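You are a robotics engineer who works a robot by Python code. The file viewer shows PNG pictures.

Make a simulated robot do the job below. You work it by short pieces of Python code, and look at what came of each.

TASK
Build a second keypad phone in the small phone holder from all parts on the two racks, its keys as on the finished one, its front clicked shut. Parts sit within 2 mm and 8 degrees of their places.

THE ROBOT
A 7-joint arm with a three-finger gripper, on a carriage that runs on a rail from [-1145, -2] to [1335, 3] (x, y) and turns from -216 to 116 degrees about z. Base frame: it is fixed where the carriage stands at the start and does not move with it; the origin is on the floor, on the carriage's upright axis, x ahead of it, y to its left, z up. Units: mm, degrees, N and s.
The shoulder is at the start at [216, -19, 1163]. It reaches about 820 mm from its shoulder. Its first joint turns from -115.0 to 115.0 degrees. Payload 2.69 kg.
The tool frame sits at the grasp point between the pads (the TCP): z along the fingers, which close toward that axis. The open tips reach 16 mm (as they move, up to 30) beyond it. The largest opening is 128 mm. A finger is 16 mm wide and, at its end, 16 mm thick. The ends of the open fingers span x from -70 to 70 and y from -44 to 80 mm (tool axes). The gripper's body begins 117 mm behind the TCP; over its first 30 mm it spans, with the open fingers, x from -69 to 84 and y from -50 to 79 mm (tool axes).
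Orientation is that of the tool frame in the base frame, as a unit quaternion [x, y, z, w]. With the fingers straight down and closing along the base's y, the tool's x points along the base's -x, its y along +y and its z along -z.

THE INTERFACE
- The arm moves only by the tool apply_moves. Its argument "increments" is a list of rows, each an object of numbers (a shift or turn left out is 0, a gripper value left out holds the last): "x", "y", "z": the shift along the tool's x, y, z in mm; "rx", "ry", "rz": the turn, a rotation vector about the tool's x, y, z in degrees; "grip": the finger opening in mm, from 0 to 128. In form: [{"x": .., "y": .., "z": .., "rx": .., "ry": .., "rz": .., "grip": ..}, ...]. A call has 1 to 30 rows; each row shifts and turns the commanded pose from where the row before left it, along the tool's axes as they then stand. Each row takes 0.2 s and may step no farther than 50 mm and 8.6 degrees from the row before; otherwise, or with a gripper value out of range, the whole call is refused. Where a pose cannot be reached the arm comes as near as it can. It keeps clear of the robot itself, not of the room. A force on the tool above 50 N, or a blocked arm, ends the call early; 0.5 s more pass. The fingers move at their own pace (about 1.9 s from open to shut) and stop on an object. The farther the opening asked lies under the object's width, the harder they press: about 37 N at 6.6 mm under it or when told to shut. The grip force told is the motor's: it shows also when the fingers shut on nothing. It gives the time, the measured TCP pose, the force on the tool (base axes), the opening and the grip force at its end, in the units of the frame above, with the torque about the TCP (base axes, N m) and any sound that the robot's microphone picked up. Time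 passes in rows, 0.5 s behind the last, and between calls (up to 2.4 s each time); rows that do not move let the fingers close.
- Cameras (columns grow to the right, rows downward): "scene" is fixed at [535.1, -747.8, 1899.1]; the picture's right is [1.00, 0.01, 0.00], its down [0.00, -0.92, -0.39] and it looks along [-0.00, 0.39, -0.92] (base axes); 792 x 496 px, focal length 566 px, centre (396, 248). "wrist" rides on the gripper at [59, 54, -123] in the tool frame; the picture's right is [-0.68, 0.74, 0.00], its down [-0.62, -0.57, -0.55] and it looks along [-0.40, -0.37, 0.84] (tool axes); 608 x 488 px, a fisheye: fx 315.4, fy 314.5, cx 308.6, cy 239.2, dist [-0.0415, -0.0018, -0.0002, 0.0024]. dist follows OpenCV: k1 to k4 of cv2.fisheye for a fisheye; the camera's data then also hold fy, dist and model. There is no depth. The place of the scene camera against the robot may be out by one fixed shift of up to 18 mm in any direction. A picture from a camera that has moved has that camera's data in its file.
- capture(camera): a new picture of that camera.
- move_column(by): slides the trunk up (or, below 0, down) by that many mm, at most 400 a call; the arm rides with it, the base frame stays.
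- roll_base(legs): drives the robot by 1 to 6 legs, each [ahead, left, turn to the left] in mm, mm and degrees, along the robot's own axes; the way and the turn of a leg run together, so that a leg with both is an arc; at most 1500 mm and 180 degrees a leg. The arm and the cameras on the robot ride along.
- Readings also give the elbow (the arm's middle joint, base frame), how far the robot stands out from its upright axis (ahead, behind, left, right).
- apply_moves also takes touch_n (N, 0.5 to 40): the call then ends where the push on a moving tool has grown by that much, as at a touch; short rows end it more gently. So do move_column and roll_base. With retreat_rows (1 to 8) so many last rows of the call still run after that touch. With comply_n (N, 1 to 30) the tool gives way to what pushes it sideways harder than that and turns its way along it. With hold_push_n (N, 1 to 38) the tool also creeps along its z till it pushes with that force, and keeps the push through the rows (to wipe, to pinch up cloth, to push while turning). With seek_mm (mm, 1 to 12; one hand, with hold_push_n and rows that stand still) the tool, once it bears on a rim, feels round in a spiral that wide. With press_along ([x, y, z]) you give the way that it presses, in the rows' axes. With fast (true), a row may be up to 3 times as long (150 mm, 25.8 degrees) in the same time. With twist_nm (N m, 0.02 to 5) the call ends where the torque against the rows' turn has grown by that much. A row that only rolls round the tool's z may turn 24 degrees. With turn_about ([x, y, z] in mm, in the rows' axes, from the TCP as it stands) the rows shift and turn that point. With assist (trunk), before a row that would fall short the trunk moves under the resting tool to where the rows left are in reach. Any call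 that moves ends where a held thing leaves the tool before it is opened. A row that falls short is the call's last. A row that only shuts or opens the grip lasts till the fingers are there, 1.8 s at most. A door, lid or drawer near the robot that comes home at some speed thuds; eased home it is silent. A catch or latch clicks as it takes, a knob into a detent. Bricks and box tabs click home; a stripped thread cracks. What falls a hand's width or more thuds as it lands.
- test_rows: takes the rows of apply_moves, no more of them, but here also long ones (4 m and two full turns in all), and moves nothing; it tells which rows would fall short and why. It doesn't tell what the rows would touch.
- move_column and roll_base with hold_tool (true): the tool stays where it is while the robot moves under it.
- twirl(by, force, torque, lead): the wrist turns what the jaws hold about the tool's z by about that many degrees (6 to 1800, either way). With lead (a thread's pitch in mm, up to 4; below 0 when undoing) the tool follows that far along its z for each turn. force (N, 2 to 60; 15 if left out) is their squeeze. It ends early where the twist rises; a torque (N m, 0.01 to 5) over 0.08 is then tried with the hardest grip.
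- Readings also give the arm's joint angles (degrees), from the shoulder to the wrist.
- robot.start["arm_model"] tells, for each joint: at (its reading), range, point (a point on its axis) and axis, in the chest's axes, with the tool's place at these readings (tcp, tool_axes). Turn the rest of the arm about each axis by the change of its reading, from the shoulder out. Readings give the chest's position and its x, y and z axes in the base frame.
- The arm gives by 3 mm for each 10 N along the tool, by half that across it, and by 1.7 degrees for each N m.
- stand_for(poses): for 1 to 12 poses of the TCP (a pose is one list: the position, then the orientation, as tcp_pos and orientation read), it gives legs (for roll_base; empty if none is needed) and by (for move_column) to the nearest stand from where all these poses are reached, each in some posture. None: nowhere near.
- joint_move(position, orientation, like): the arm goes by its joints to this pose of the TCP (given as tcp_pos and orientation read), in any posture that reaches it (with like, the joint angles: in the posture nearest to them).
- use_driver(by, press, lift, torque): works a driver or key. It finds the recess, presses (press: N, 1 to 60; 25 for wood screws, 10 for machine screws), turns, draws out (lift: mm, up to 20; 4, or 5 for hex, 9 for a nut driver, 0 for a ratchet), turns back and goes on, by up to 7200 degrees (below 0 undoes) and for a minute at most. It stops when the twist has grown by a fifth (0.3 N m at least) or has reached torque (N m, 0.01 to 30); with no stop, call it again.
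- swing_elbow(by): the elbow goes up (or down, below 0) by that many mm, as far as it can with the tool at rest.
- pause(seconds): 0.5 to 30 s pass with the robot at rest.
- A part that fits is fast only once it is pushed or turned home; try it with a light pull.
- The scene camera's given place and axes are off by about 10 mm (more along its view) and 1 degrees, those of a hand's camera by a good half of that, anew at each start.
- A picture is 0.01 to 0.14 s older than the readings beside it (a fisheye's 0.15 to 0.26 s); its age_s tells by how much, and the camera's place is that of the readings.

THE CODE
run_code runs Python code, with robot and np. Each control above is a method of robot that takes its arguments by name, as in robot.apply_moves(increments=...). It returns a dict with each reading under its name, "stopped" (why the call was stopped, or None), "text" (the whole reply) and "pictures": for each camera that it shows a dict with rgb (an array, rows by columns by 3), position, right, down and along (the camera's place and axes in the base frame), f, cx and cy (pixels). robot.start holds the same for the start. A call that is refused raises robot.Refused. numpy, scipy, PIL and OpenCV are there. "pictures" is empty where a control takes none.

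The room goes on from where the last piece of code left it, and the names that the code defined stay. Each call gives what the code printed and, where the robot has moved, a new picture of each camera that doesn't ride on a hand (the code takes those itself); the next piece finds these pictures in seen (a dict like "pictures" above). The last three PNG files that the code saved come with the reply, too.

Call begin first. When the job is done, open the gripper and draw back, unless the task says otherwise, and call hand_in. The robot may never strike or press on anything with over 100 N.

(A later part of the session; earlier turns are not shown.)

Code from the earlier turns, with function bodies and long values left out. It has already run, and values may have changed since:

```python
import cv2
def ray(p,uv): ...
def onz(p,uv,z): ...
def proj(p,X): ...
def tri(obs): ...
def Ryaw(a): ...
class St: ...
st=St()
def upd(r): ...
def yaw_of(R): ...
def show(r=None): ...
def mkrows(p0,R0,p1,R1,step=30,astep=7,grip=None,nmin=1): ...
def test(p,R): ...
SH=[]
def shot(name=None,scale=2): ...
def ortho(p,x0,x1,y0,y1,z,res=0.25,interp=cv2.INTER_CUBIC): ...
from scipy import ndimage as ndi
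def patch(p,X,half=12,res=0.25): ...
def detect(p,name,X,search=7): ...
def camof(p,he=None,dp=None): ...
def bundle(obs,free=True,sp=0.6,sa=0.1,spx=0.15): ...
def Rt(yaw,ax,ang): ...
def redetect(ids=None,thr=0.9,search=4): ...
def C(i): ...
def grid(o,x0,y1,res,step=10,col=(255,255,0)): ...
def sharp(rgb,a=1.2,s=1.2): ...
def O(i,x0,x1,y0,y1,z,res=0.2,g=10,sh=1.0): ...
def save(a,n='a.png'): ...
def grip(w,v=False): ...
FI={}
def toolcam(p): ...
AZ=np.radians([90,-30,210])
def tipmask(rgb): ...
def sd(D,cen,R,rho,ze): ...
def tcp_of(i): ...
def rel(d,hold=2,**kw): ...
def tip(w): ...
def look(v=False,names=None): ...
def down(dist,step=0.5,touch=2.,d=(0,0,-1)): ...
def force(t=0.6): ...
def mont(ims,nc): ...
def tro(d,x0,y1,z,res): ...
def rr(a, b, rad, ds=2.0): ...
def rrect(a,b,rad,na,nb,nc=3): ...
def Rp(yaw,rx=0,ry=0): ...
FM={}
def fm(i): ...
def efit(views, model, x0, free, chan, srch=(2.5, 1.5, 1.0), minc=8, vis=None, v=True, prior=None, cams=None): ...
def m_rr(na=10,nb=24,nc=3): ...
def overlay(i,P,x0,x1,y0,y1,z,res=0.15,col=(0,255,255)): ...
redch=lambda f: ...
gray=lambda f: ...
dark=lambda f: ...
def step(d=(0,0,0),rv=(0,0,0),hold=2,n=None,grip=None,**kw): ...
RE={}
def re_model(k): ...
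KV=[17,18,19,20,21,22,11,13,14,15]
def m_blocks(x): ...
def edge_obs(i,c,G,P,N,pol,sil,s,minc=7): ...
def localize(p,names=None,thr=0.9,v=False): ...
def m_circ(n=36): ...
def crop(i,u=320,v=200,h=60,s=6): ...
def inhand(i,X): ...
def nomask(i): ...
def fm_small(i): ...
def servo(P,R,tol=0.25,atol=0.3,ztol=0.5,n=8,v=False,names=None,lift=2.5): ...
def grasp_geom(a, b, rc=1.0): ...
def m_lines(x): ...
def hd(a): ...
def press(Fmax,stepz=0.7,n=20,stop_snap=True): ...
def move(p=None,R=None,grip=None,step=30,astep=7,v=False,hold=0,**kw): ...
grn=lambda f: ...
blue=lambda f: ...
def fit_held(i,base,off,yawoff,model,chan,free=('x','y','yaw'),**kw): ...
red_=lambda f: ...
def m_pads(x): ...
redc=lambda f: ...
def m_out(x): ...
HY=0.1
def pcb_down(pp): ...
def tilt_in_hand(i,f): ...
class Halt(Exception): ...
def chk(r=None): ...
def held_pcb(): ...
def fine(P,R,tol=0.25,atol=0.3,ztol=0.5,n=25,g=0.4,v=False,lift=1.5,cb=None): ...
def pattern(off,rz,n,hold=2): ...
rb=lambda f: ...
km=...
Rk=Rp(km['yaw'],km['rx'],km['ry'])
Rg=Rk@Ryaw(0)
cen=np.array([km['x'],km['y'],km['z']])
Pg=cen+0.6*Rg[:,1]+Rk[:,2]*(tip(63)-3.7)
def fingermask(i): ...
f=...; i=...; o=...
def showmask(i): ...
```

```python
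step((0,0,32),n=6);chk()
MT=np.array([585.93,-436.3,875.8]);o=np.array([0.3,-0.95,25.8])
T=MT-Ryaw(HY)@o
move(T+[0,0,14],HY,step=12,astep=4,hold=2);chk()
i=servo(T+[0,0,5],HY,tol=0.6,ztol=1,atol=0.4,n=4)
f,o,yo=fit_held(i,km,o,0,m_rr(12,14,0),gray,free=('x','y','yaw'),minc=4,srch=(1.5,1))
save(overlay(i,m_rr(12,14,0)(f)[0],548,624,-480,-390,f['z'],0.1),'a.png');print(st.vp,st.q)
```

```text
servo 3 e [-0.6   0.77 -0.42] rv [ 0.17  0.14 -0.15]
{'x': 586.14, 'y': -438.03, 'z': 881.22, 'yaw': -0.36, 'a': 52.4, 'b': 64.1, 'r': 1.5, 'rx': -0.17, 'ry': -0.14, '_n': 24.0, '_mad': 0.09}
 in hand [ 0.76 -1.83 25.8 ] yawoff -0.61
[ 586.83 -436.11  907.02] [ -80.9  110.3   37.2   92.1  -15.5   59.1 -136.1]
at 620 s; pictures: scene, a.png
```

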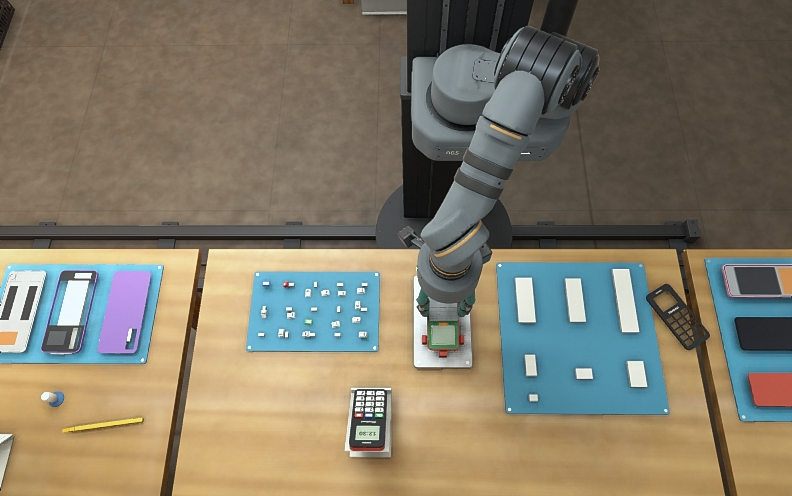

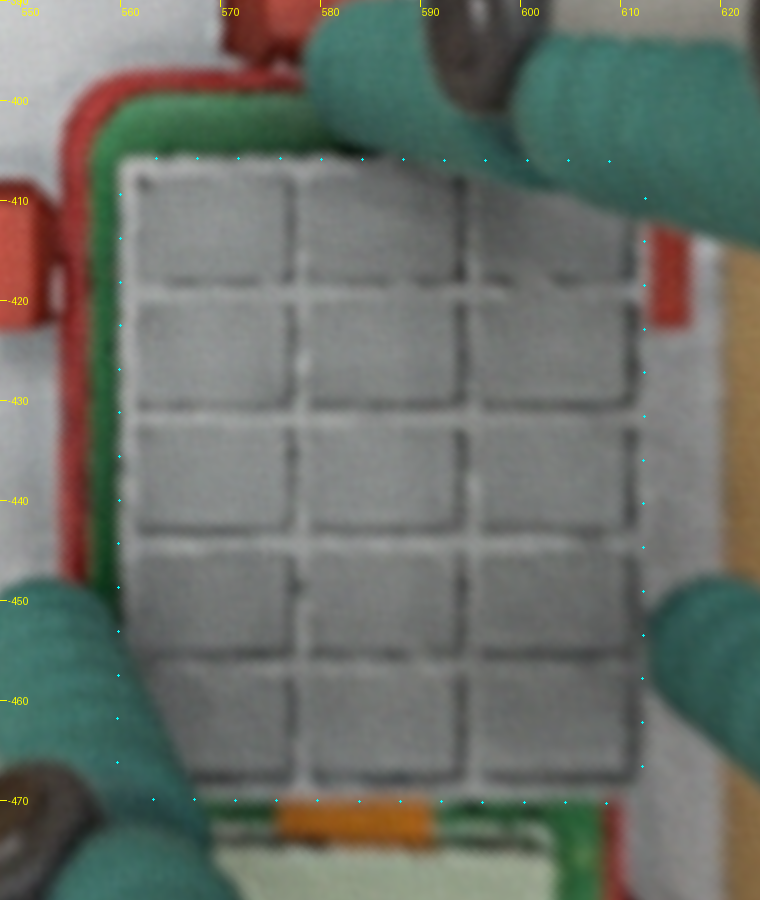

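```python
i=fine((586.15,-434.55,903.0),HY+0.2,tol=0.4,ztol=0.5,atol=0.4)
print(st.vp[2]-tip(st.w),force())
grip(68,v=True);step((0,0,10),n=3);grip(100);a=look()
grip(24)
i=servo((586,-436.3,909),HY,tol=1,ztol=1,atol=2)
r=down(8,step=0.4,touch=3);show()
if 'snap' not in r['text']: press(12)
i=look();print(st.vp[2]-tip(st.w))
step((0,0,12),n=3);grip(110);b=look()
move((586,-436,912),-90,hold=3);c=look()
move((586,-436,912),-190,hold=3);d=look()
save(mont([O(j,553,619,-480,-395,875.5,0.11,g=5) for j in (a,b,c,d)],2),'a.png');print(a,b,c,d)
```

```text
fine 5 True [-0.2, 0.3, 0.49, 0.07]
872.7094905214517 [0.05 0.07 0.4 ]
t 625.3 p [ 585.7 -434.4  901.9] yaw 0.2 z [0.004, -0.004, -1.0] w 67.8 ff 0.0 F [-0.4, 0.5, -0.1] q [-80.9, 110.6, 37.6, 92.6, -15.2, 58.1, -136.0] stop None
   > mean force: [0.04, -0.01, -0.22]
   > joints allow a turn about the tool's z of: [300.0, -30.0]
servo 1 e [ 0.1  -0.05 -0.69] rv [ 0.18  0.13 -0.12]
t 633.3 p [ 586.1 -436.3  904.5] yaw 0.2 z [0.002, -0.004, -1.0] w 24.5 ff 0.1 F [0.0, 0.6, 1.0] q [-80.5, 110.1, 37.3, 92.6, -15.3, 58.3, -136.0] stop stopped in row 16: the force on the tool changed by as much as was asked; the commanded pose now lies on the row's line, as far along as the tool got
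   > joints allow a turn about the tool's z of: [300.0, -30.0]
   > heard: snap
   > stopped in row 16: the force on the tool changed by as much as was asked; the commanded pose now lies on the row's line, as far along as the tool got
874.7020448837948
317 321 322 323
at 643 s; pictures: scene, a.png
```

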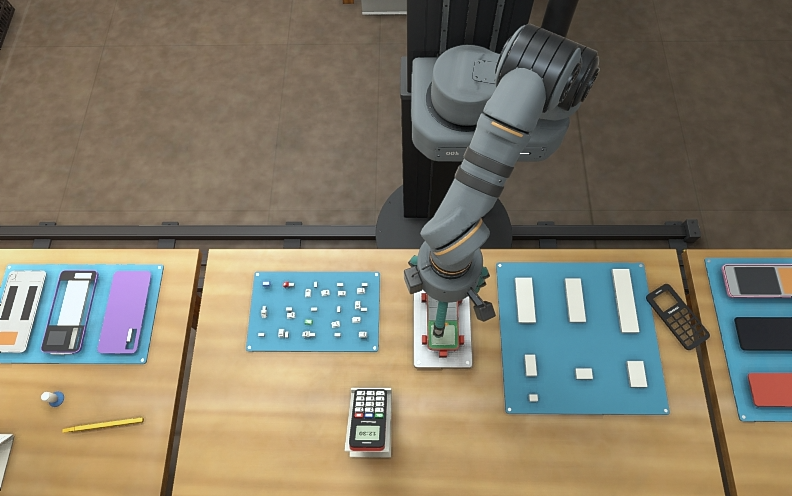

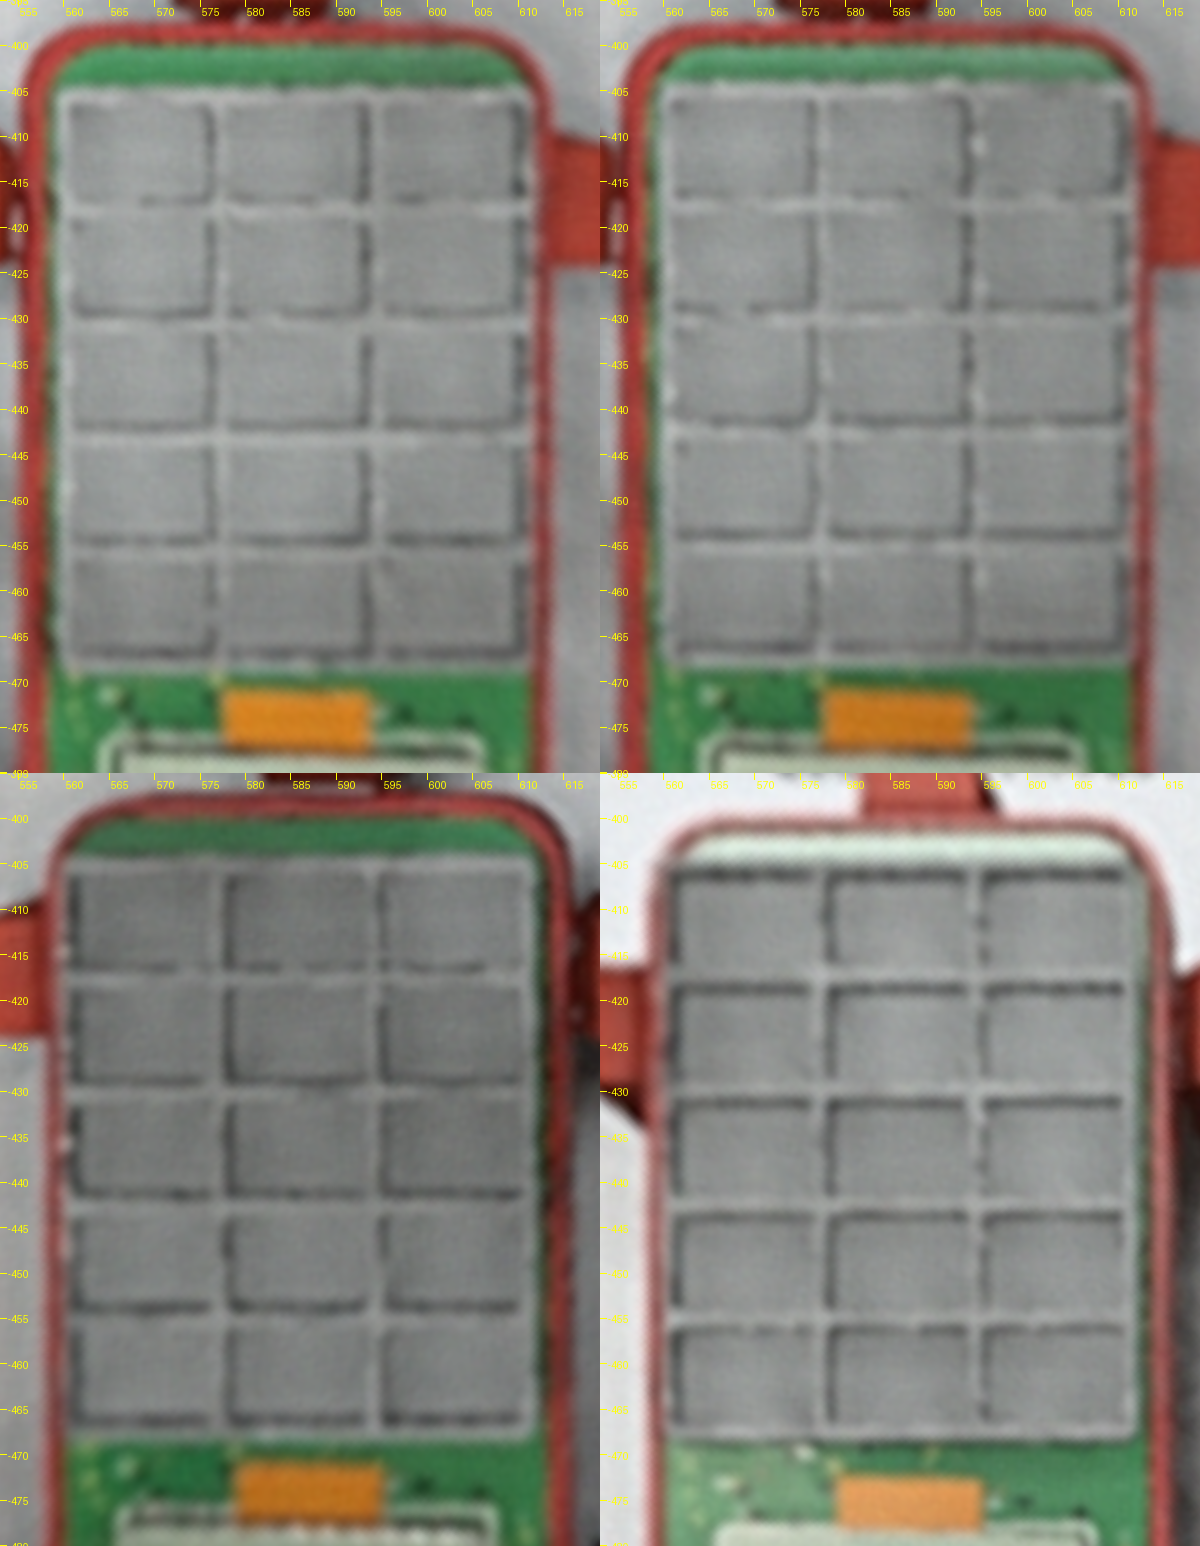

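```python
move((560,-480,975),-90,grip=128)
ids=[]
for pos,yaw in [((465,-590,968),-45),((450,-620,972),-45),((480,-610,972),-70)]:
    move(pos,yaw,hold=3);ids.append(look())
move((450,-480,975),-60)
# plane of the phone's face
def greenpt(i,col):
    f=SH[i]['rgb'].astype(float)
    s={'g':f[...,1]-np.maximum(f[...,0],f[...,2]),'r':f[...,0]-1.6*f[...,1],'b':f[...,2]-f[...,1]}[col]
    u=proj(C(i),[458,-648,905])[0].astype(int);w=ndi.gaussian_filter(s,2)[u[1]-50:u[1]+50,u[0]-60:u[0]+60]*(1-fm(i)[u[1]-50:u[1]+50,u[0]-60:u[0]+60])
    m=np.maximum(w-0.5*w.max(),0);y,x=ndi.center_of_mass(m);return (x+u[0]-60,y+u[1]-50)
for col in 'gb': print(col,tri([(C(i),greenpt(i,col)) for i in ids]))
save(np.hstack([cv2.resize(sharp(SH[i]['rgb'],1.2)[130:330,230:400],None,fx=4,fy=4,interpolation=cv2.INTER_CUBIC)[::-1,::-1] for i in ids]),'a.png');FPV=ids
```

```text
g (array([ 473.56, -642.18,  909.58]), [array([-1. ,  0.5]), array([ 0.6, -0.4]), array([ 0.4, -0.3])])
b (array([ 456.45, -642.21,  909.77]), [array([-0.2, -0.3]), array([0.3, 0.4]), array([-0.1, -0.1])])
at 653 s; pictures: scene
```

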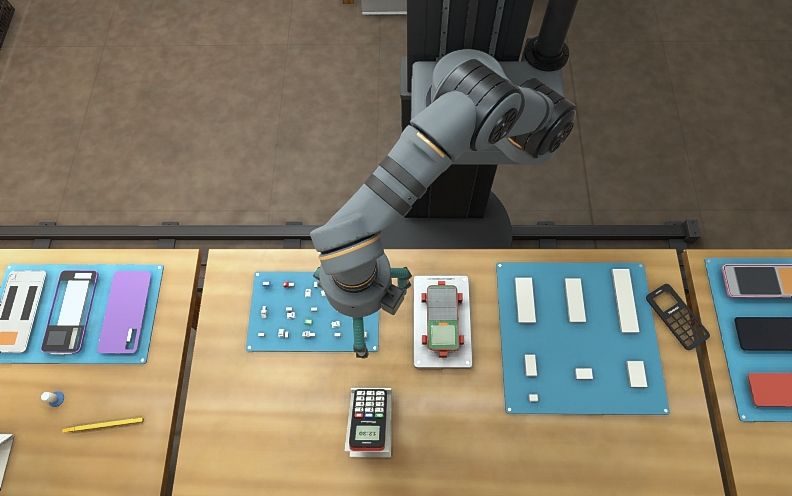

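```python
def planeview(i,o,ex,ey,w,h,res,sh=1.2):
    c=C(i);rgb=sharp(c['rgb'],sh)
    U,V=np.meshgrid(np.arange(-w/2,w/2,res),np.arange(h/2,-h/2,-res))
    P=np.array(o)+U.reshape(-1,1)*ex+V.reshape(-1,1)*ey
    uv=proj(c,P).astype(np.float32).reshape(U.shape+(2,));return cv2.remap(rgb,uv[...,0],uv[...,1],cv2.INTER_CUBIC)
ey=np.array([0,-np.cos(np.radians(35)),np.sin(np.radians(35))]);ex=np.array([-1.,0,0])
save(np.hstack([planeview(i,np.array([456.5,-642.2,909.7])-ey*5,ex,ey,66,130,0.12) for i in FPV]),'b.png')
```

```text
at 653 s; pictures: b.png
```

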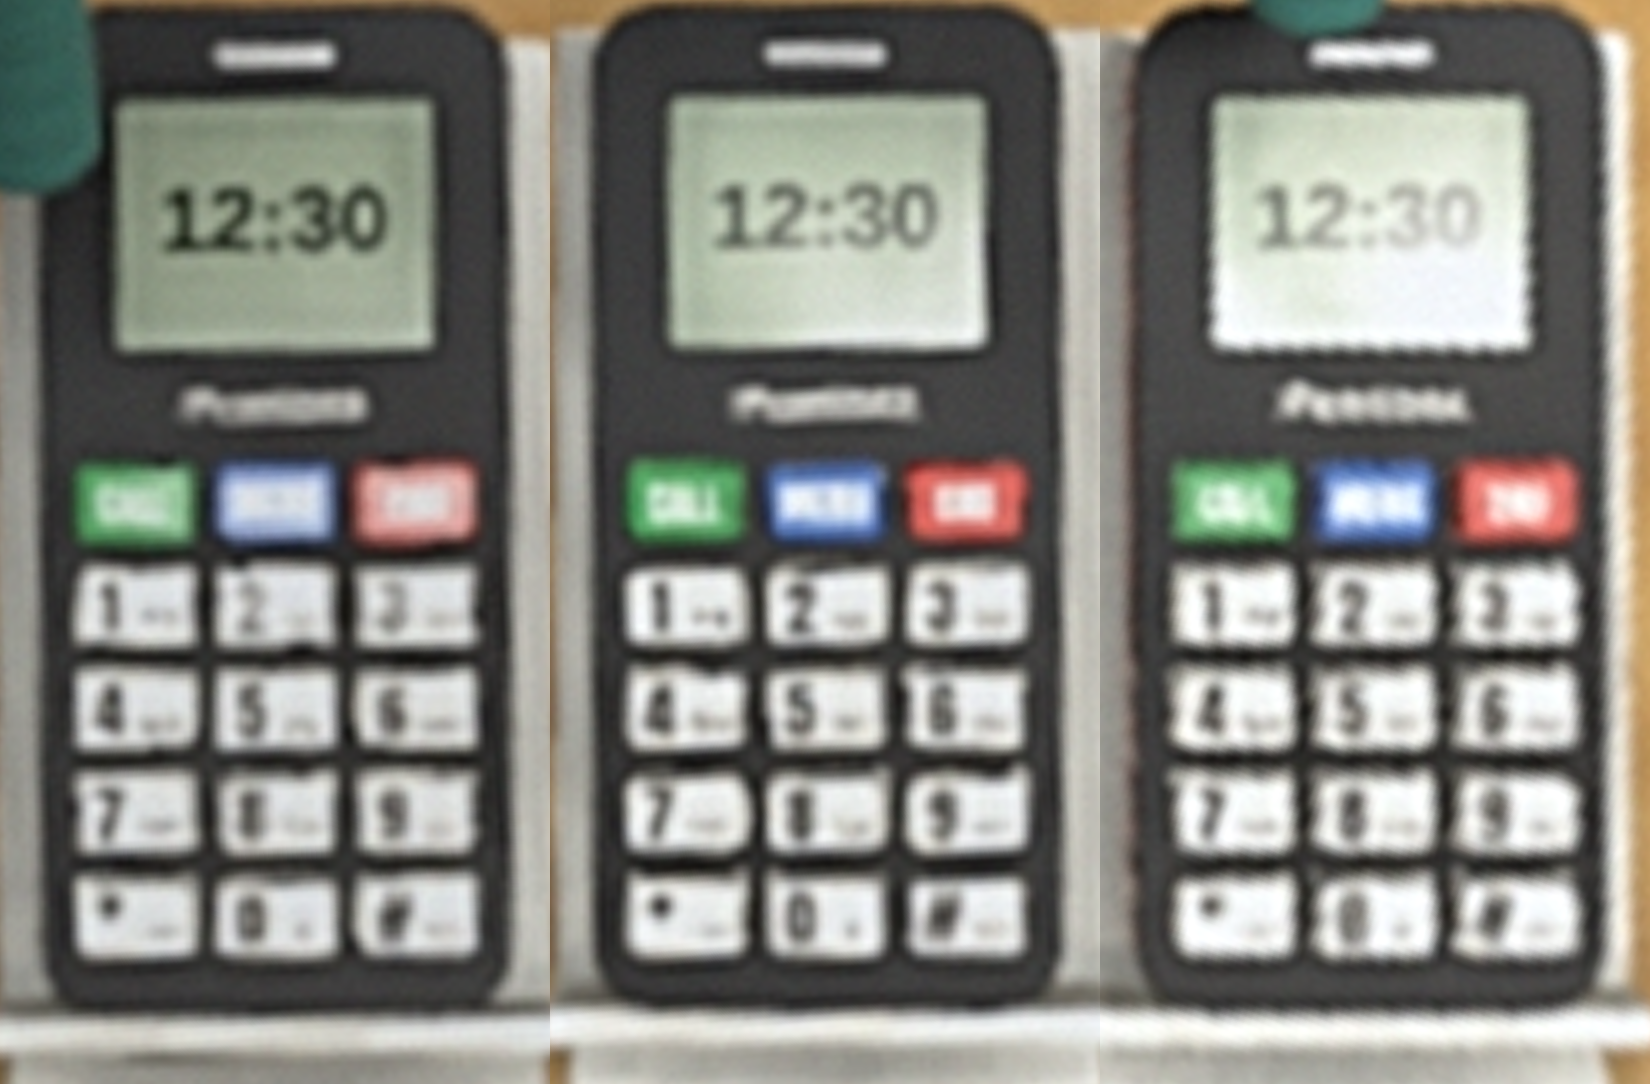

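```python
KV2=[]
for pos,yaw in [((425,-430,884),-60),((400,-470,884),-135),((350,-430,884),-135),((290,-470,884),-135),((250,-420,884),-135),((260,-430,884),-45),((320,-440,884),-45),((340,-490,884),-45),((270,-460,884),10),((330,-440,884),-200),((410,-440,884),-200),((270,-420,884),-200)]:
    move(pos,yaw,hold=3);KV2.append(look())
print(KV2)
KEYS={'MENU':(244.9,-390.5),'END':(283,-390.5),'6':(326.5,-406),'#':(359.5,-405.5),'5':(391.5,-406.7),'2':(428,-401.3),'7':(245,-450.5),'8':(297.5,-450.5),'CALL':(331.5,-463),'4':(423.5,-429.5),'*':(422,-458.5),'1':(382.5,-467.5),'0':(282,-485),'9':(329,-489),'3':(436.9,-490.3)}
def bestviews(X,ids,n=3):
    sc=[]
    for i in ids:
        c=C(i);u=proj(c,X)[0]
        if not(20<u[0]<588 and 20<u[1]<430): continue
        if fm(i)[int(u[1])-18:int(u[1])+19,int(u[0])-18:int(u[0])+19].any(): continue
        d=c['position']-X;L=np.linalg.norm(d);sc.append((L*L/d[2],i))
    return [i for _,i in sorted(sc)[:n]]
tiles=[]
for k,(x,y) in KEYS.items():
    z=859 if k in('MENU','3') else 851.5
    bv=bestviews(np.array([x,y,z]),KV2,4);print(k,bv)
    row=[O(i,x-13,x+13,y-13,y+13,z,0.12,g=0,sh=1.3)[:216,:216] for i in bv]
    while len(row)<4: row.append(row[0]*0)
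    tiles.append(np.hstack(row))
save(mont(tiles,2),'a.png')
```

```text
[327, 328, 329, 330, 331, 332, 333, 334, 335, 336, 337, 338]
MENU [332, 333, 331, 334]
END [333, 332, 331, 334]
6 [334, 331, 333, 330]
# [334, 330, 329, 336]
5 [329, 334, 330, 327]
2 [329, 327, 334, 337]
7 [335, 338, 331, 334]
8 [338, 331, 334, 330]
CALL [338, 330, 334, 331]
4 [329, 328, 327, 337]
* [329, 328, 337, 336]
1 [330, 336, 329, 334]
0 [338, 330, 335, 333]
9 [338, 330, 336, 331]
3 [337, 328, 336, 329]
at 679 s; pictures: scene, a.png
```

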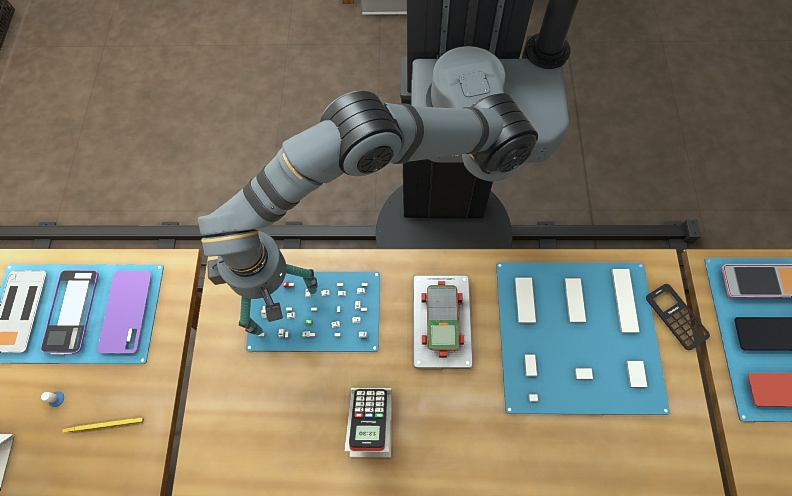

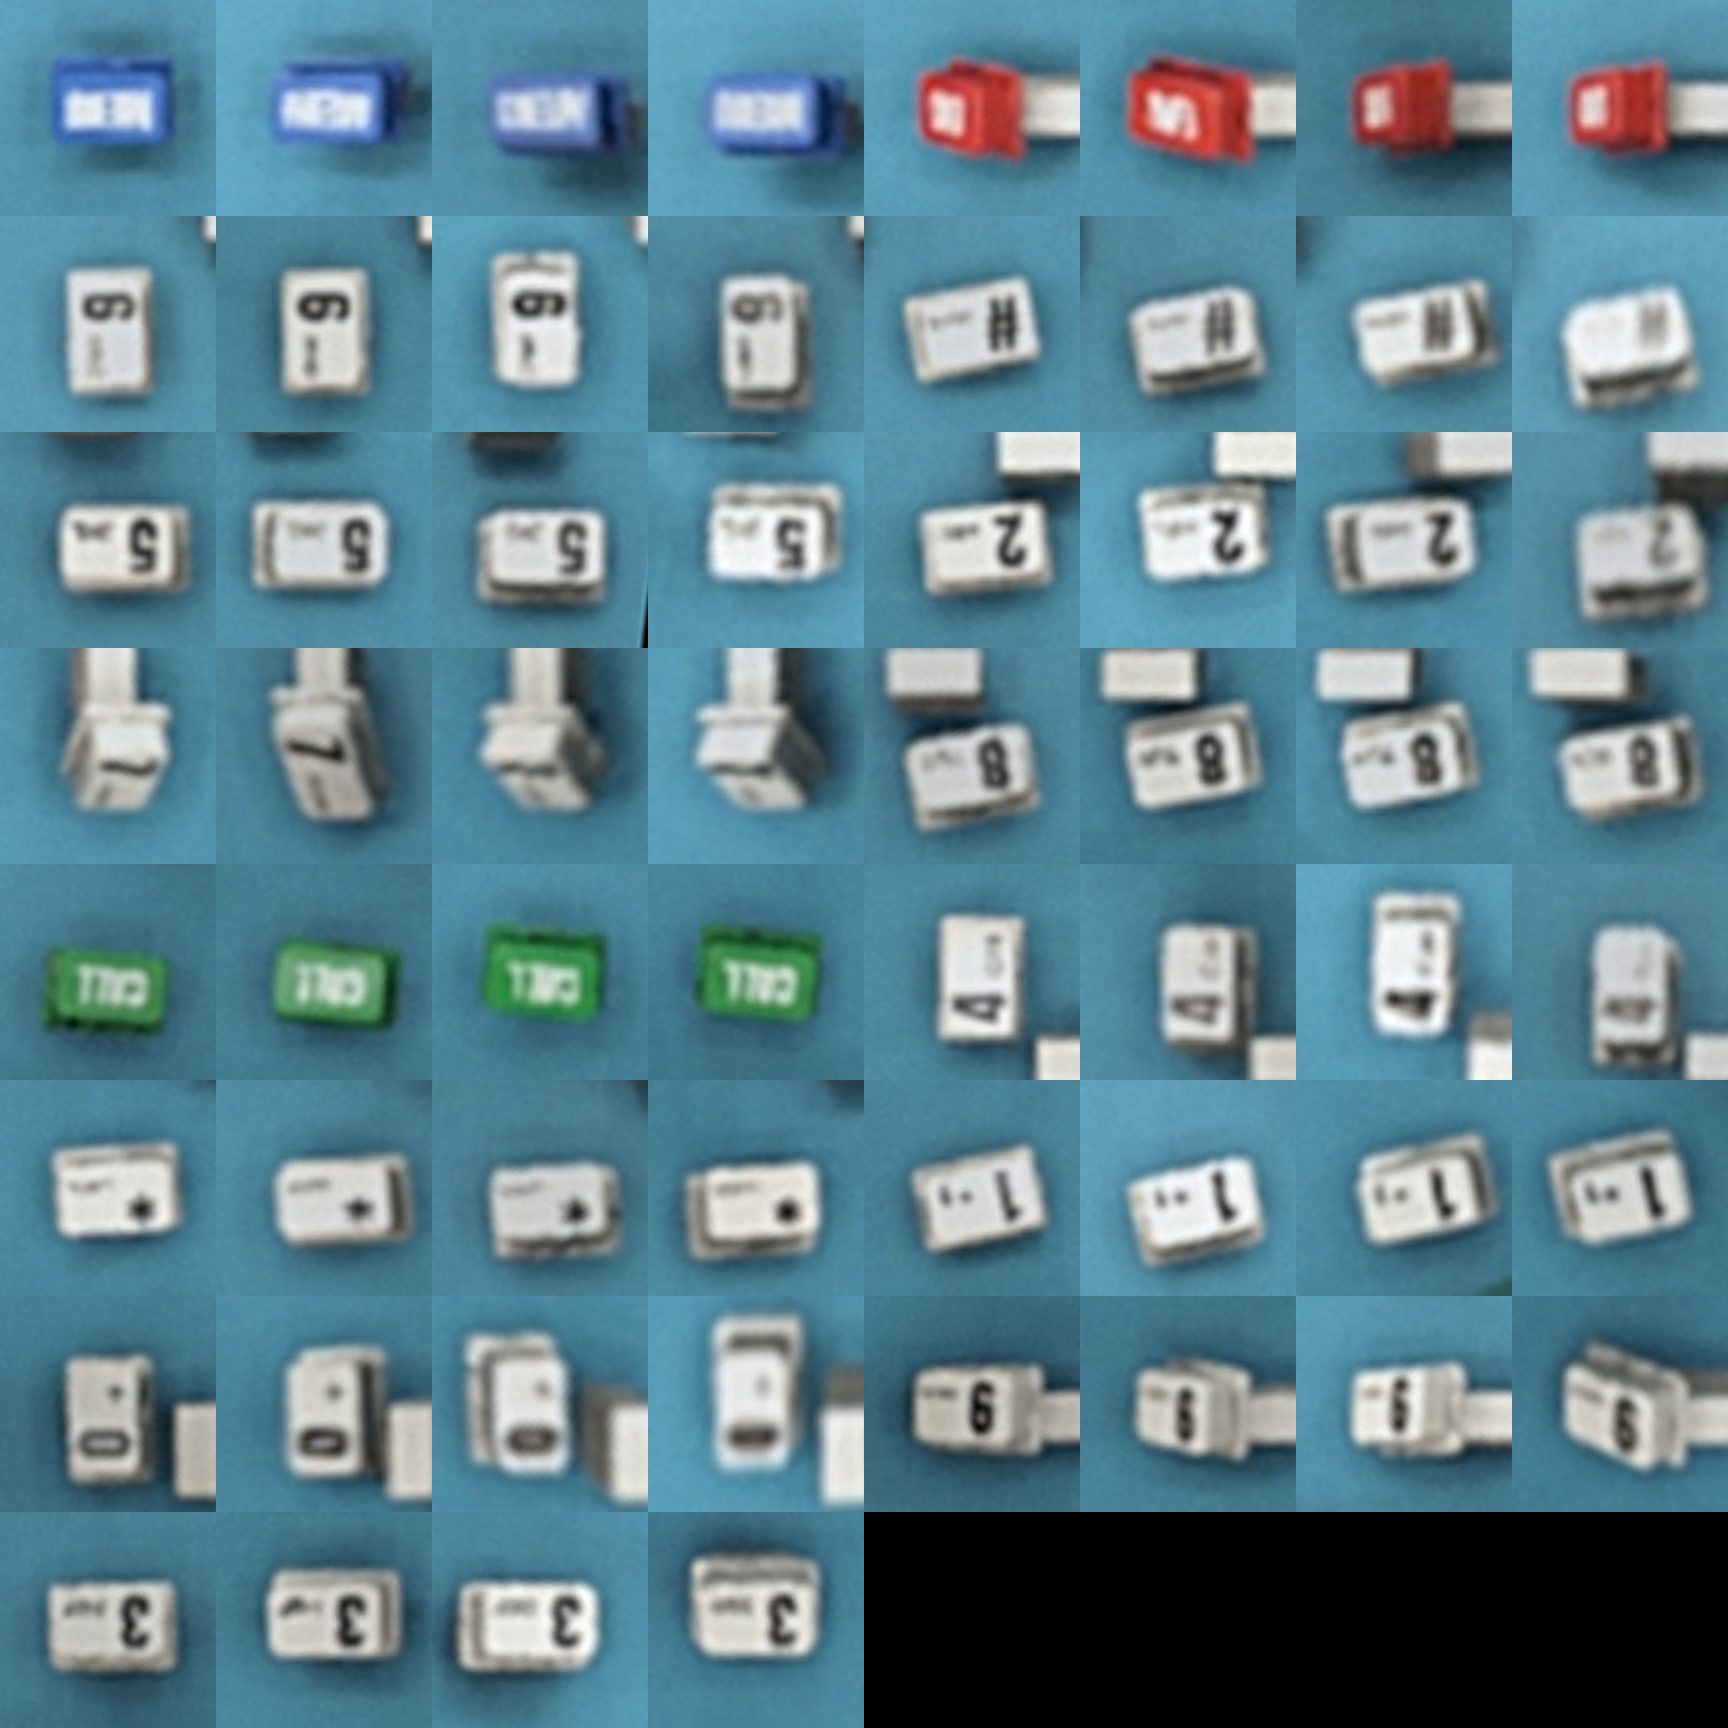

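```python
KY={'MENU':180,'6':270,'#':190,'5':180,'2':183,'8':189,'CALL':176,'4':90,'*':182,'1':193,'0':90,'3':180}
KF={}
mk=m_rr(7,5,0)
def kchan(k): return {'MENU':lambda f:f[...,2]*0.5+f[...,0]*0.5,'CALL':lambda f:f[...,1],'END':lambda f:f[...,0]}.get(k,gray)
for k,y in KY.items():
    x0,y0=KEYS[k];z=859 if k in('MENU','3') else 851.2
    bv=bestviews(np.array([x0,y0,z]),KV2+KV,9)
    print(k,end=' ')
    KF[k]=efit(bv,mk,dict(x=x0,y=y0,z=z,yaw=y,a=13.6,b=9,r=1.5),['x','y','z','yaw','a','b'],kchan(k),srch=(1.2,0.8,0.6),minc=5,vis=lambda d:np.abs(d)>0.17)
def upright(i,f,res=0.07,w=20,h=15,sh=1.3):
    R=Rp(f['yaw'],f.get('rx',0),f.get('ry',0));return planeview(i,[f['x'],f['y'],f['z']],R[:,0],R[:,1],w,h,res,sh)
tiles=[]
for k,f in KF.items():
    bv=bestviews(np.array([f['x'],f['y'],f['z']]),KV2+KV,7)
    st_=np.mean([upright(i,f).astype(float) for i in bv],0).astype(np.uint8)
    tiles.append(sharp(st_,1.0,8))
save(mont(tiles,4),'c.png')
```

```text
MENU {'x': 246.02, 'y': -390.72, 'z': 859.5, 'yaw': 180.21, 'a': 11.97, 'b': 8.8, 'r': 1.5, '_n': 95.0, '_mad': 0.12}
6 {'x': 326.49, 'y': -406.8, 'z': 850.64, 'yaw': 271.8, 'a': 13.58, 'b': 8.61, 'r': 1.5, '_n': 87.0, '_mad': 0.09}
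# {'x': 360.34, 'y': -406.04, 'z': 850.61, 'yaw': 190.85, 'a': 13.6, 'b': 8.72, 'r': 1.5, '_n': 115.0, '_mad': 0.08}
5 {'x': 392.44, 'y': -407.24, 'z': 850.68, 'yaw': 178.82, 'a': 13.49, 'b': 8.73, 'r': 1.5, '_n': 133.0, '_mad': 0.08}
2 {'x': 429.59, 'y': -401.54, 'z': 850.72, 'yaw': 186.25, 'a': 13.72, 'b': 8.8, 'r': 1.5, '_n': 109.0, '_mad': 0.09}
8 {'x': 296.98, 'y': -451.74, 'z': 850.6, 'yaw': 190.08, 'a': 13.5, 'b': 8.73, 'r': 1.5, '_n': 177.0, '_mad': 0.08}
CALL {'x': 331.8, 'y': -463.86, 'z': 849.96, 'yaw': 175.26, 'a': 13.25, 'b': 6.78, 'r': 1.5, '_n': 120.0, '_mad': 0.09}
4 {'x': 424.33, 'y': -430.62, 'z': 850.56, 'yaw': 89.52, 'a': 13.63, 'b': 8.78, 'r': 1.5, '_n': 132.0, '_mad': 0.1}
* {'x': 422.75, 'y': -459.84, 'z': 850.52, 'yaw': 182.99, 'a': 13.63, 'b': 8.59, 'r': 1.5, '_n': 145.0, '_mad': 0.1}
1 {'x': 383.53, 'y': -467.49, 'z': 850.59, 'yaw': 191.82, 'a': 13.51, 'b': 11.73, 'r': 1.5, '_n': 118.0, '_mad': 0.09}
0 {'x': 281.36, 'y': -486.87, 'z': 850.51, 'yaw': 91.45, 'a': 13.65, 'b': 8.84, 'r': 1.5, '_n': 157.0, '_mad': 0.08}
3 {'x': 436.98, 'y': -490.31, 'z': 858.51, 'yaw': 179.41, 'a': 13.85, 'b': 8.94, 'r': 1.5, '_n': 139.0, '_mad': 0.11}
at 679 s; pictures: c.png
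```

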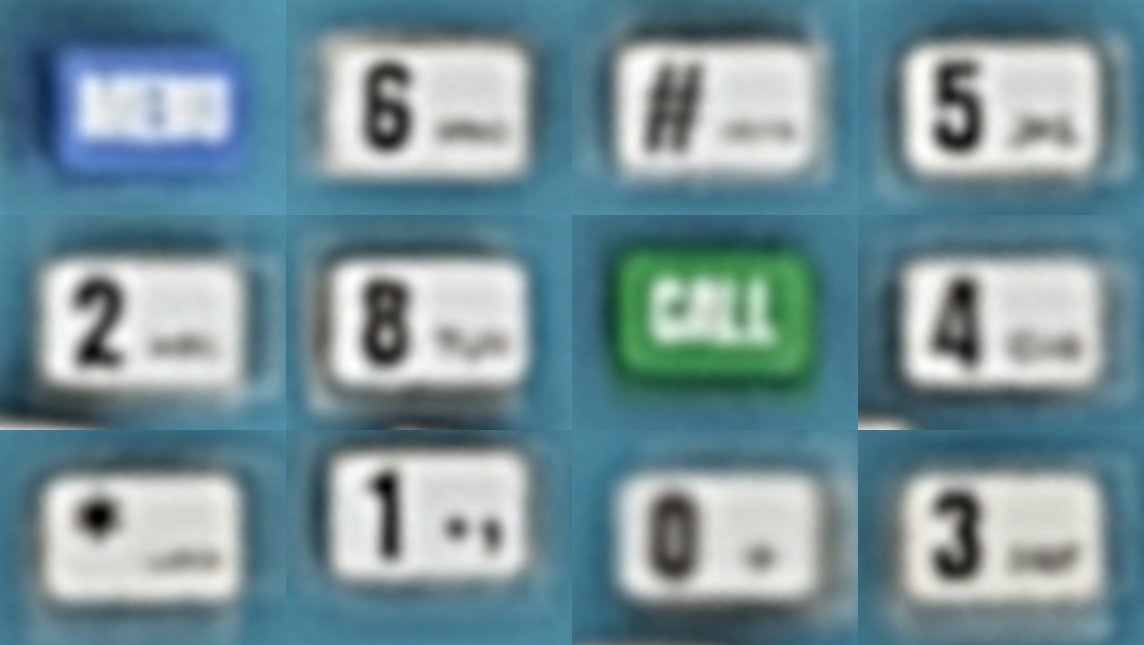

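```python
for k in KF:
    f=KF[k];z=858.5 if k in('MENU','3') else 850.6
    bv=bestviews(np.array([f['x'],f['y'],z]),KV2+KV,10)
    x0=dict(f,z=z,a=13.6,b=8.75)
    if k=='1': x0['x']+=0.3;x0['y']-=1.4
    if k=='CALL': x0['y']-=0.3
    if k=='MENU': x0['x']=244.9
    print(k,end=' ');KF[k]=efit(bv,mk,x0,['x','y','yaw'],kchan(k),srch=(1.,0.7,0.5),minc=4,vis=lambda d:np.abs(d)>0.17)
TPL={};TRES=0.2
def mktpl(k,f,ids):
    bv=bestviews(np.array([f['x'],f['y'],f['z']]),ids,6)
    TPL[k]=np.mean([upright(i,f,TRES,20,15,0).astype(np.float32) for i in bv],0)
for k,f in KF.items(): mktpl(k,f,KV2+KV)
save(mont([cv2.resize(np.clip(t,0,255).astype(np.uint8),None,fx=3,fy=3,interpolation=cv2.INTER_CUBIC) for t in TPL.values()],4),'a.png')
def sdrr(p,a,b,rc):
    q=np.abs(p)-np.array([a/2-rc,b/2-rc]);return np.linalg.norm(np.maximum(q,0),axis=-1)+np.minimum(q.max(-1),0)-rc
from scipy.optimize import fsolve
def ksolve(h,rc=1.5,a=14,b=9):
    # first finger at key-local heading h; returns w and gripper centre in the key frame
    E=np.array([hd(h+120*j)[:2] for j in range(3)])
    x=fsolve(lambda x:sdrr(x[:2]+E*x[2],a,b,rc)-8,[0,0,14.5]);return 2*(x[2]-8),x[:2]
for rc in (0.2,1.5):
    print(rc,[(h,round(ksolve(h,rc)[0],2),ksolve(h,rc)[1].round(2).tolist()) for h in range(0,61,6)])
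LOOSE={k:dict(f) for k,f in KF.items()}
OBST={'END':(283,-390.5,0,13,11),'7':(245,-450.5,90,13,11),'9':(329,-490,0,15,11)}
def clearance(pt,skip=None,zt=848):
    c=99
    for k,x in RE.items():
        if k[0]=='q' and zt<852.6: c=min(c,sdrr(np.array(pt)-[x['x'],x['y']],x['a']+.3,x['b']+.3,0.01)-8)
    for k,x in LOOSE.items():
        if k!=skip and zt<x['z']+0.3: c=min(c,sdrr(Rp(x['yaw'])[:2,:2].T@(np.array(pt)-[x['x'],x['y']]),14.6,9.8,0.5)-8)
    for k,(x,y,yw,a,b) in OBST.items():
        if k!=skip: c=min(c,sdrr(Rp(yw)[:2,:2].T@(np.array(pt)-[x,y]),a,b,0.5)-8)
    return c
def gopts(k,op=2.):
    f=LOOSE[k];out={}
    for h in (90,270,0,180):
        w,c=ksolve(h);cw=np.array([f['x'],f['y']])+Rp(f['yaw'])[:2,:2]@c
        out[h]=round(min(clearance(cw+hd(f['yaw']+h+120*j)[:2]*(w/2+8+o_),k,f['z']-3) for j in range(3) for o_ in (0,op)),1)
    return out
for k in LOOSE: print(k,gopts(k))
```

```text
MENU {'x': 244.78, 'y': -390.22, 'z': 858.5, 'yaw': 177.8, 'a': 13.6, 'b': 8.75, 'r': 1.5, '_n': 50.0, '_mad': 0.1}
6 {'x': 326.45, 'y': -406.8, 'z': 850.6, 'yaw': 271.37, 'a': 13.6, 'b': 8.75, 'r': 1.5, '_n': 100.0, '_mad': 0.13}
# {'x': 360.33, 'y': -406.04, 'z': 850.6, 'yaw': 190.75, 'a': 13.6, 'b': 8.75, 'r': 1.5, '_n': 138.0, '_mad': 0.08}
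5 {'x': 392.44, 'y': -407.23, 'z': 850.6, 'yaw': 178.98, 'a': 13.6, 'b': 8.75, 'r': 1.5, '_n': 156.0, '_mad': 0.08}
2 {'x': 429.58, 'y': -401.5, 'z': 850.6, 'yaw': 185.79, 'a': 13.6, 'b': 8.75, 'r': 1.5, '_n': 128.0, '_mad': 0.12}
8 {'x': 296.99, 'y': -451.73, 'z': 850.6, 'yaw': 189.95, 'a': 13.6, 'b': 8.75, 'r': 1.5, '_n': 187.0, '_mad': 0.08}
CALL {'x': 331.88, 'y': -464.61, 'z': 850.6, 'yaw': 175.33, 'a': 13.6, 'b': 8.75, 'r': 1.5, '_n': 99.0, '_mad': 0.15}
4 {'x': 424.35, 'y': -430.6, 'z': 850.6, 'yaw': 89.97, 'a': 13.6, 'b': 8.75, 'r': 1.5, '_n': 144.0, '_mad': 0.09}
* {'x': 422.73, 'y': -459.79, 'z': 850.6, 'yaw': 183.01, 'a': 13.6, 'b': 8.75, 'r': 1.5, '_n': 149.0, '_mad': 0.11}
1 {'x': 383.84, 'y': -469.0, 'z': 850.6, 'yaw': 191.79, 'a': 13.6, 'b': 8.75, 'r': 1.5, '_n': 166.0, '_mad': 0.09}
0 {'x': 281.4, 'y': -486.84, 'z': 850.6, 'yaw': 91.66, 'a': 13.6, 'b': 8.75, 'r': 1.5, '_n': 168.0, '_mad': 0.1}
3 {'x': 436.98, 'y': -490.37, 'z': 858.5, 'yaw': 179.46, 'a': 13.6, 'b': 8.75, 'r': 1.5, '_n': 123.0, '_mad': 0.12}
code74:22: RuntimeWarning: The iteration is not making good progress, as measured by the 
 improvement from the last ten iterations.
  x=fsolve(lambda x:sdrr(x[:2]+E*x[2],a,b,rc)-8,[0,0,14.5]);return 2*(x[2]-8),x[:2]
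0.2 [(0, np.float64(12.87), [0.57, -0.0]), (6, np.float64(12.94), [0.61, 0.72]), (12, np.float64(13.15), [0.74, 1.36]), (18, np.float64(13.44), [0.71, 1.9]), (24, np.float64(13.66), [0.42, 2.25]), (30, np.float64(13.74), [-0.0, 2.37]), (36, np.float64(13.66), [-0.42, 2.25]), (42, np.float64(13.44), [-0.71, 1.9]), (48, np.float64(13.15), [-0.74, 1.36]), (54, np.float64(12.94), [-0.61, 0.72]), (60, np.float64(12.87), [-0.57, 0.0])]
1.5 [(0, np.float64(12.73), [0.63, 0.0]), (6, np.float64(12.72), [0.72, 0.62]), (12, np.float64(12.81), [0.83, 1.2]), (18, np.float64(12.94), [0.71, 1.66]), (24, np.float64(13.05), [0.4, 1.95]), (30, np.float64(13.09), [0.0, 2.04]), (36, np.float64(13.05), [-0.4, 1.95]), (42, np.float64(12.94), [-0.71, 1.66]), (48, np.float64(12.81), [-0.83, 1.2]), (54, np.float64(12.72), [-0.72, 0.62]), (60, np.float64(12.73), [-0.63, -0.0])]
MENU {90: np.float64(9.7), 270: np.float64(10.6), 0: np.float64(17.3), 180: np.float64(6.7)}
6 {90: np.float64(2.2), 270: np.float64(-6.7), 0: np.float64(-5.3), 180: np.float64(3.6)}
# {90: np.float64(-5.6), 270: np.float64(0.9), 0: np.float64(4.2), 180: np.float64(-1.8)}
5 {90: np.float64(-2.9), 270: np.float64(-8.9), 0: np.float64(-3.2), 180: np.float64(-8.7)}
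2 {90: np.float64(-9.3), 270: np.float64(-5.3), 0: np.float64(-9.1), 180: np.float64(-1.2)}
8 {90: np.float64(-3.7), 270: np.float64(-10.0), 0: np.float64(-5.4), 180: np.float64(-9.2)}
CALL {90: np.float64(-2.6), 270: np.float64(-1.1), 0: np.float64(-2.4), 180: np.float64(-1.6)}
4 {90: np.float64(-8.2), 270: np.float64(-1.4), 0: np.float64(-8.9), 180: np.float64(-1.0)}
* {90: np.float64(-2.6), 270: np.float64(-0.6), 0: np.float64(-5.6), 180: np.float64(1.7)}
1 {90: np.float64(-4.0), 270: np.float64(2.1), 0: np.float64(-2.1), 180: np.float64(-3.2)}
0 {90: np.float64(-5.1), 270: np.float64(-9.8), 0: np.float64(-10.0), 180: np.float64(-3.2)}
3 {90: np.float64(78.4), 270: np.float64(78.2), 0: np.float64(75.5), 180: np.float64(85.3)}
at 679 s; pictures: a.png
```

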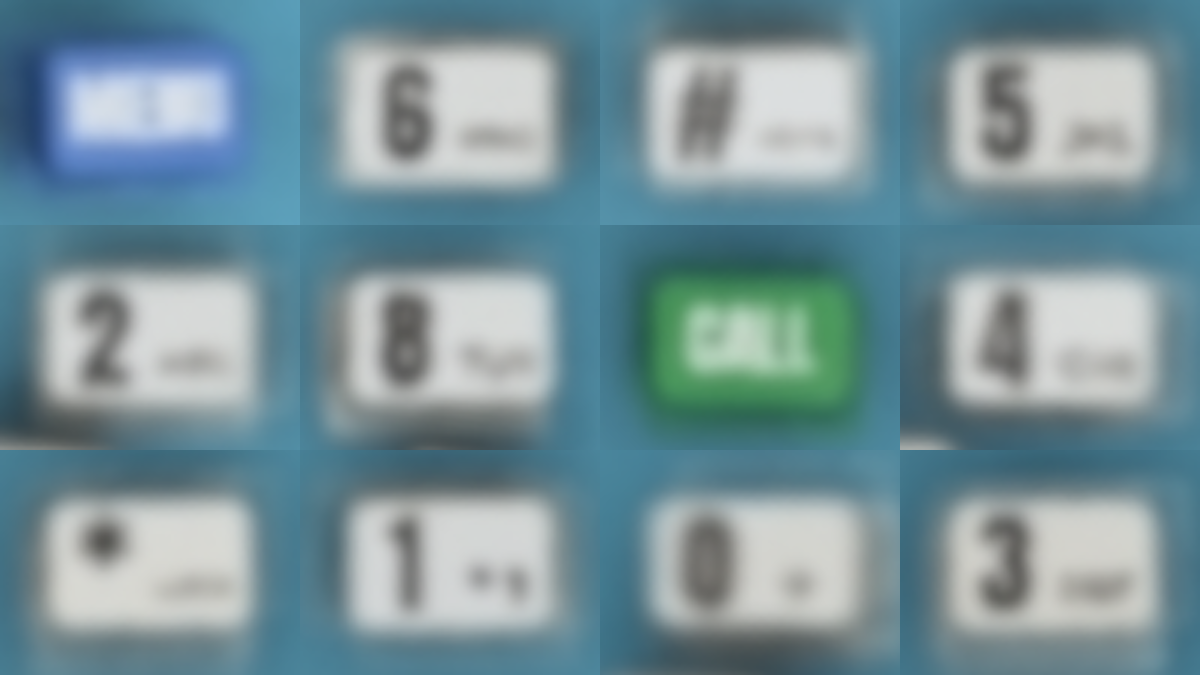

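```python
def kgeom(k,h,j):
    # h: key-local heading of one finger; j: which gripper finger takes it (0: tool y)
    f=LOOSE[k];w,c=ksolve(h);cw=np.array([f['x'],f['y']])+Rp(f['yaw'])[:2,:2]@c
    return cw,f['yaw']+h-90-120*j,w
def key_down(k,h,j,d=2.7,op=4.5):
    f=LOOSE[k];cw,psi,w=kgeom(k,h,j);wo=w+op
    zg=f['z']-d-0.4+tip(w);zs=max(f['z'],852.5)+tip(wo)+1.5
    if st.p[2]<895 and np.hypot(*(st.p[:2]-cw))>5: move((st.p[0],st.p[1],897))
    move((cw[0],cw[1],max(zs+6,893)),psi,grip=wo,hold=1);chk();
    if abs(st.w-wo)>1: grip(wo)
    servo((cw[0],cw[1],zs),psi,tol=0.6,ztol=0.8,atol=0.6,n=3)
    r=down(st.vp[2]-zg-0.6,step=0.7,touch=2.5)
    if r['stopped']: show();look();print('touch at',st.vp[2]-tip(st.w));raise Halt('touch')
    i=fine((cw[0],cw[1],zg),psi,tol=0.5,ztol=0.35,atol=0.7,n=12,lift=1.2)
    return i,w
i0,w=key_down('3',0,2)
grip(w-1.8,v=True);i1=look();print(st.vp,force())
step((0,0,8),n=4);chk();i2=look();show()
save(np.hstack([crop(j,v=205,h=36,s=8) for j in (i0,i1,i2)]),'a.png')
```

```text
servo 1 e [0.33 0.49 0.54] rv [-0.02  0.08  0.09]
fine 11 False [-0.6, -0.45, 0.17, 0.07]
t 695.0 p [ 437.4 -490.8  884. ] yaw -150.6 z [0.002, 0.001, -1.0] w 12.2 ff 5.8 F [-0.5, 0.0, -0.9] q [-36.0, 78.9, 41.8, 88.7, -15.5, 57.9, 1.8] stop None
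   > mean force: [0.28, 0.1, -0.04]
   > joints allow a turn about the tool's z of: [170.0, -180.0]
[ 436.91 -489.94  883.92] [ 0.09 -0.32  0.24]
t 696.9 p [ 436.1 -489.2  892.3] yaw -150.6 z [0.0, 0.0, -1.0] w 12.2 ff 4.3 F [-0.4, -0.7, 0.2] q [-35.4, 78.4, 40.8, 88.5, -15.9, 59.4, 1.3] stop None
   > mean force: [-0.09, -0.39, 0.39]
   > joints allow a turn about the tool's z of: [170.0, -180.0]
at 697 s; pictures: scene, a.png
```

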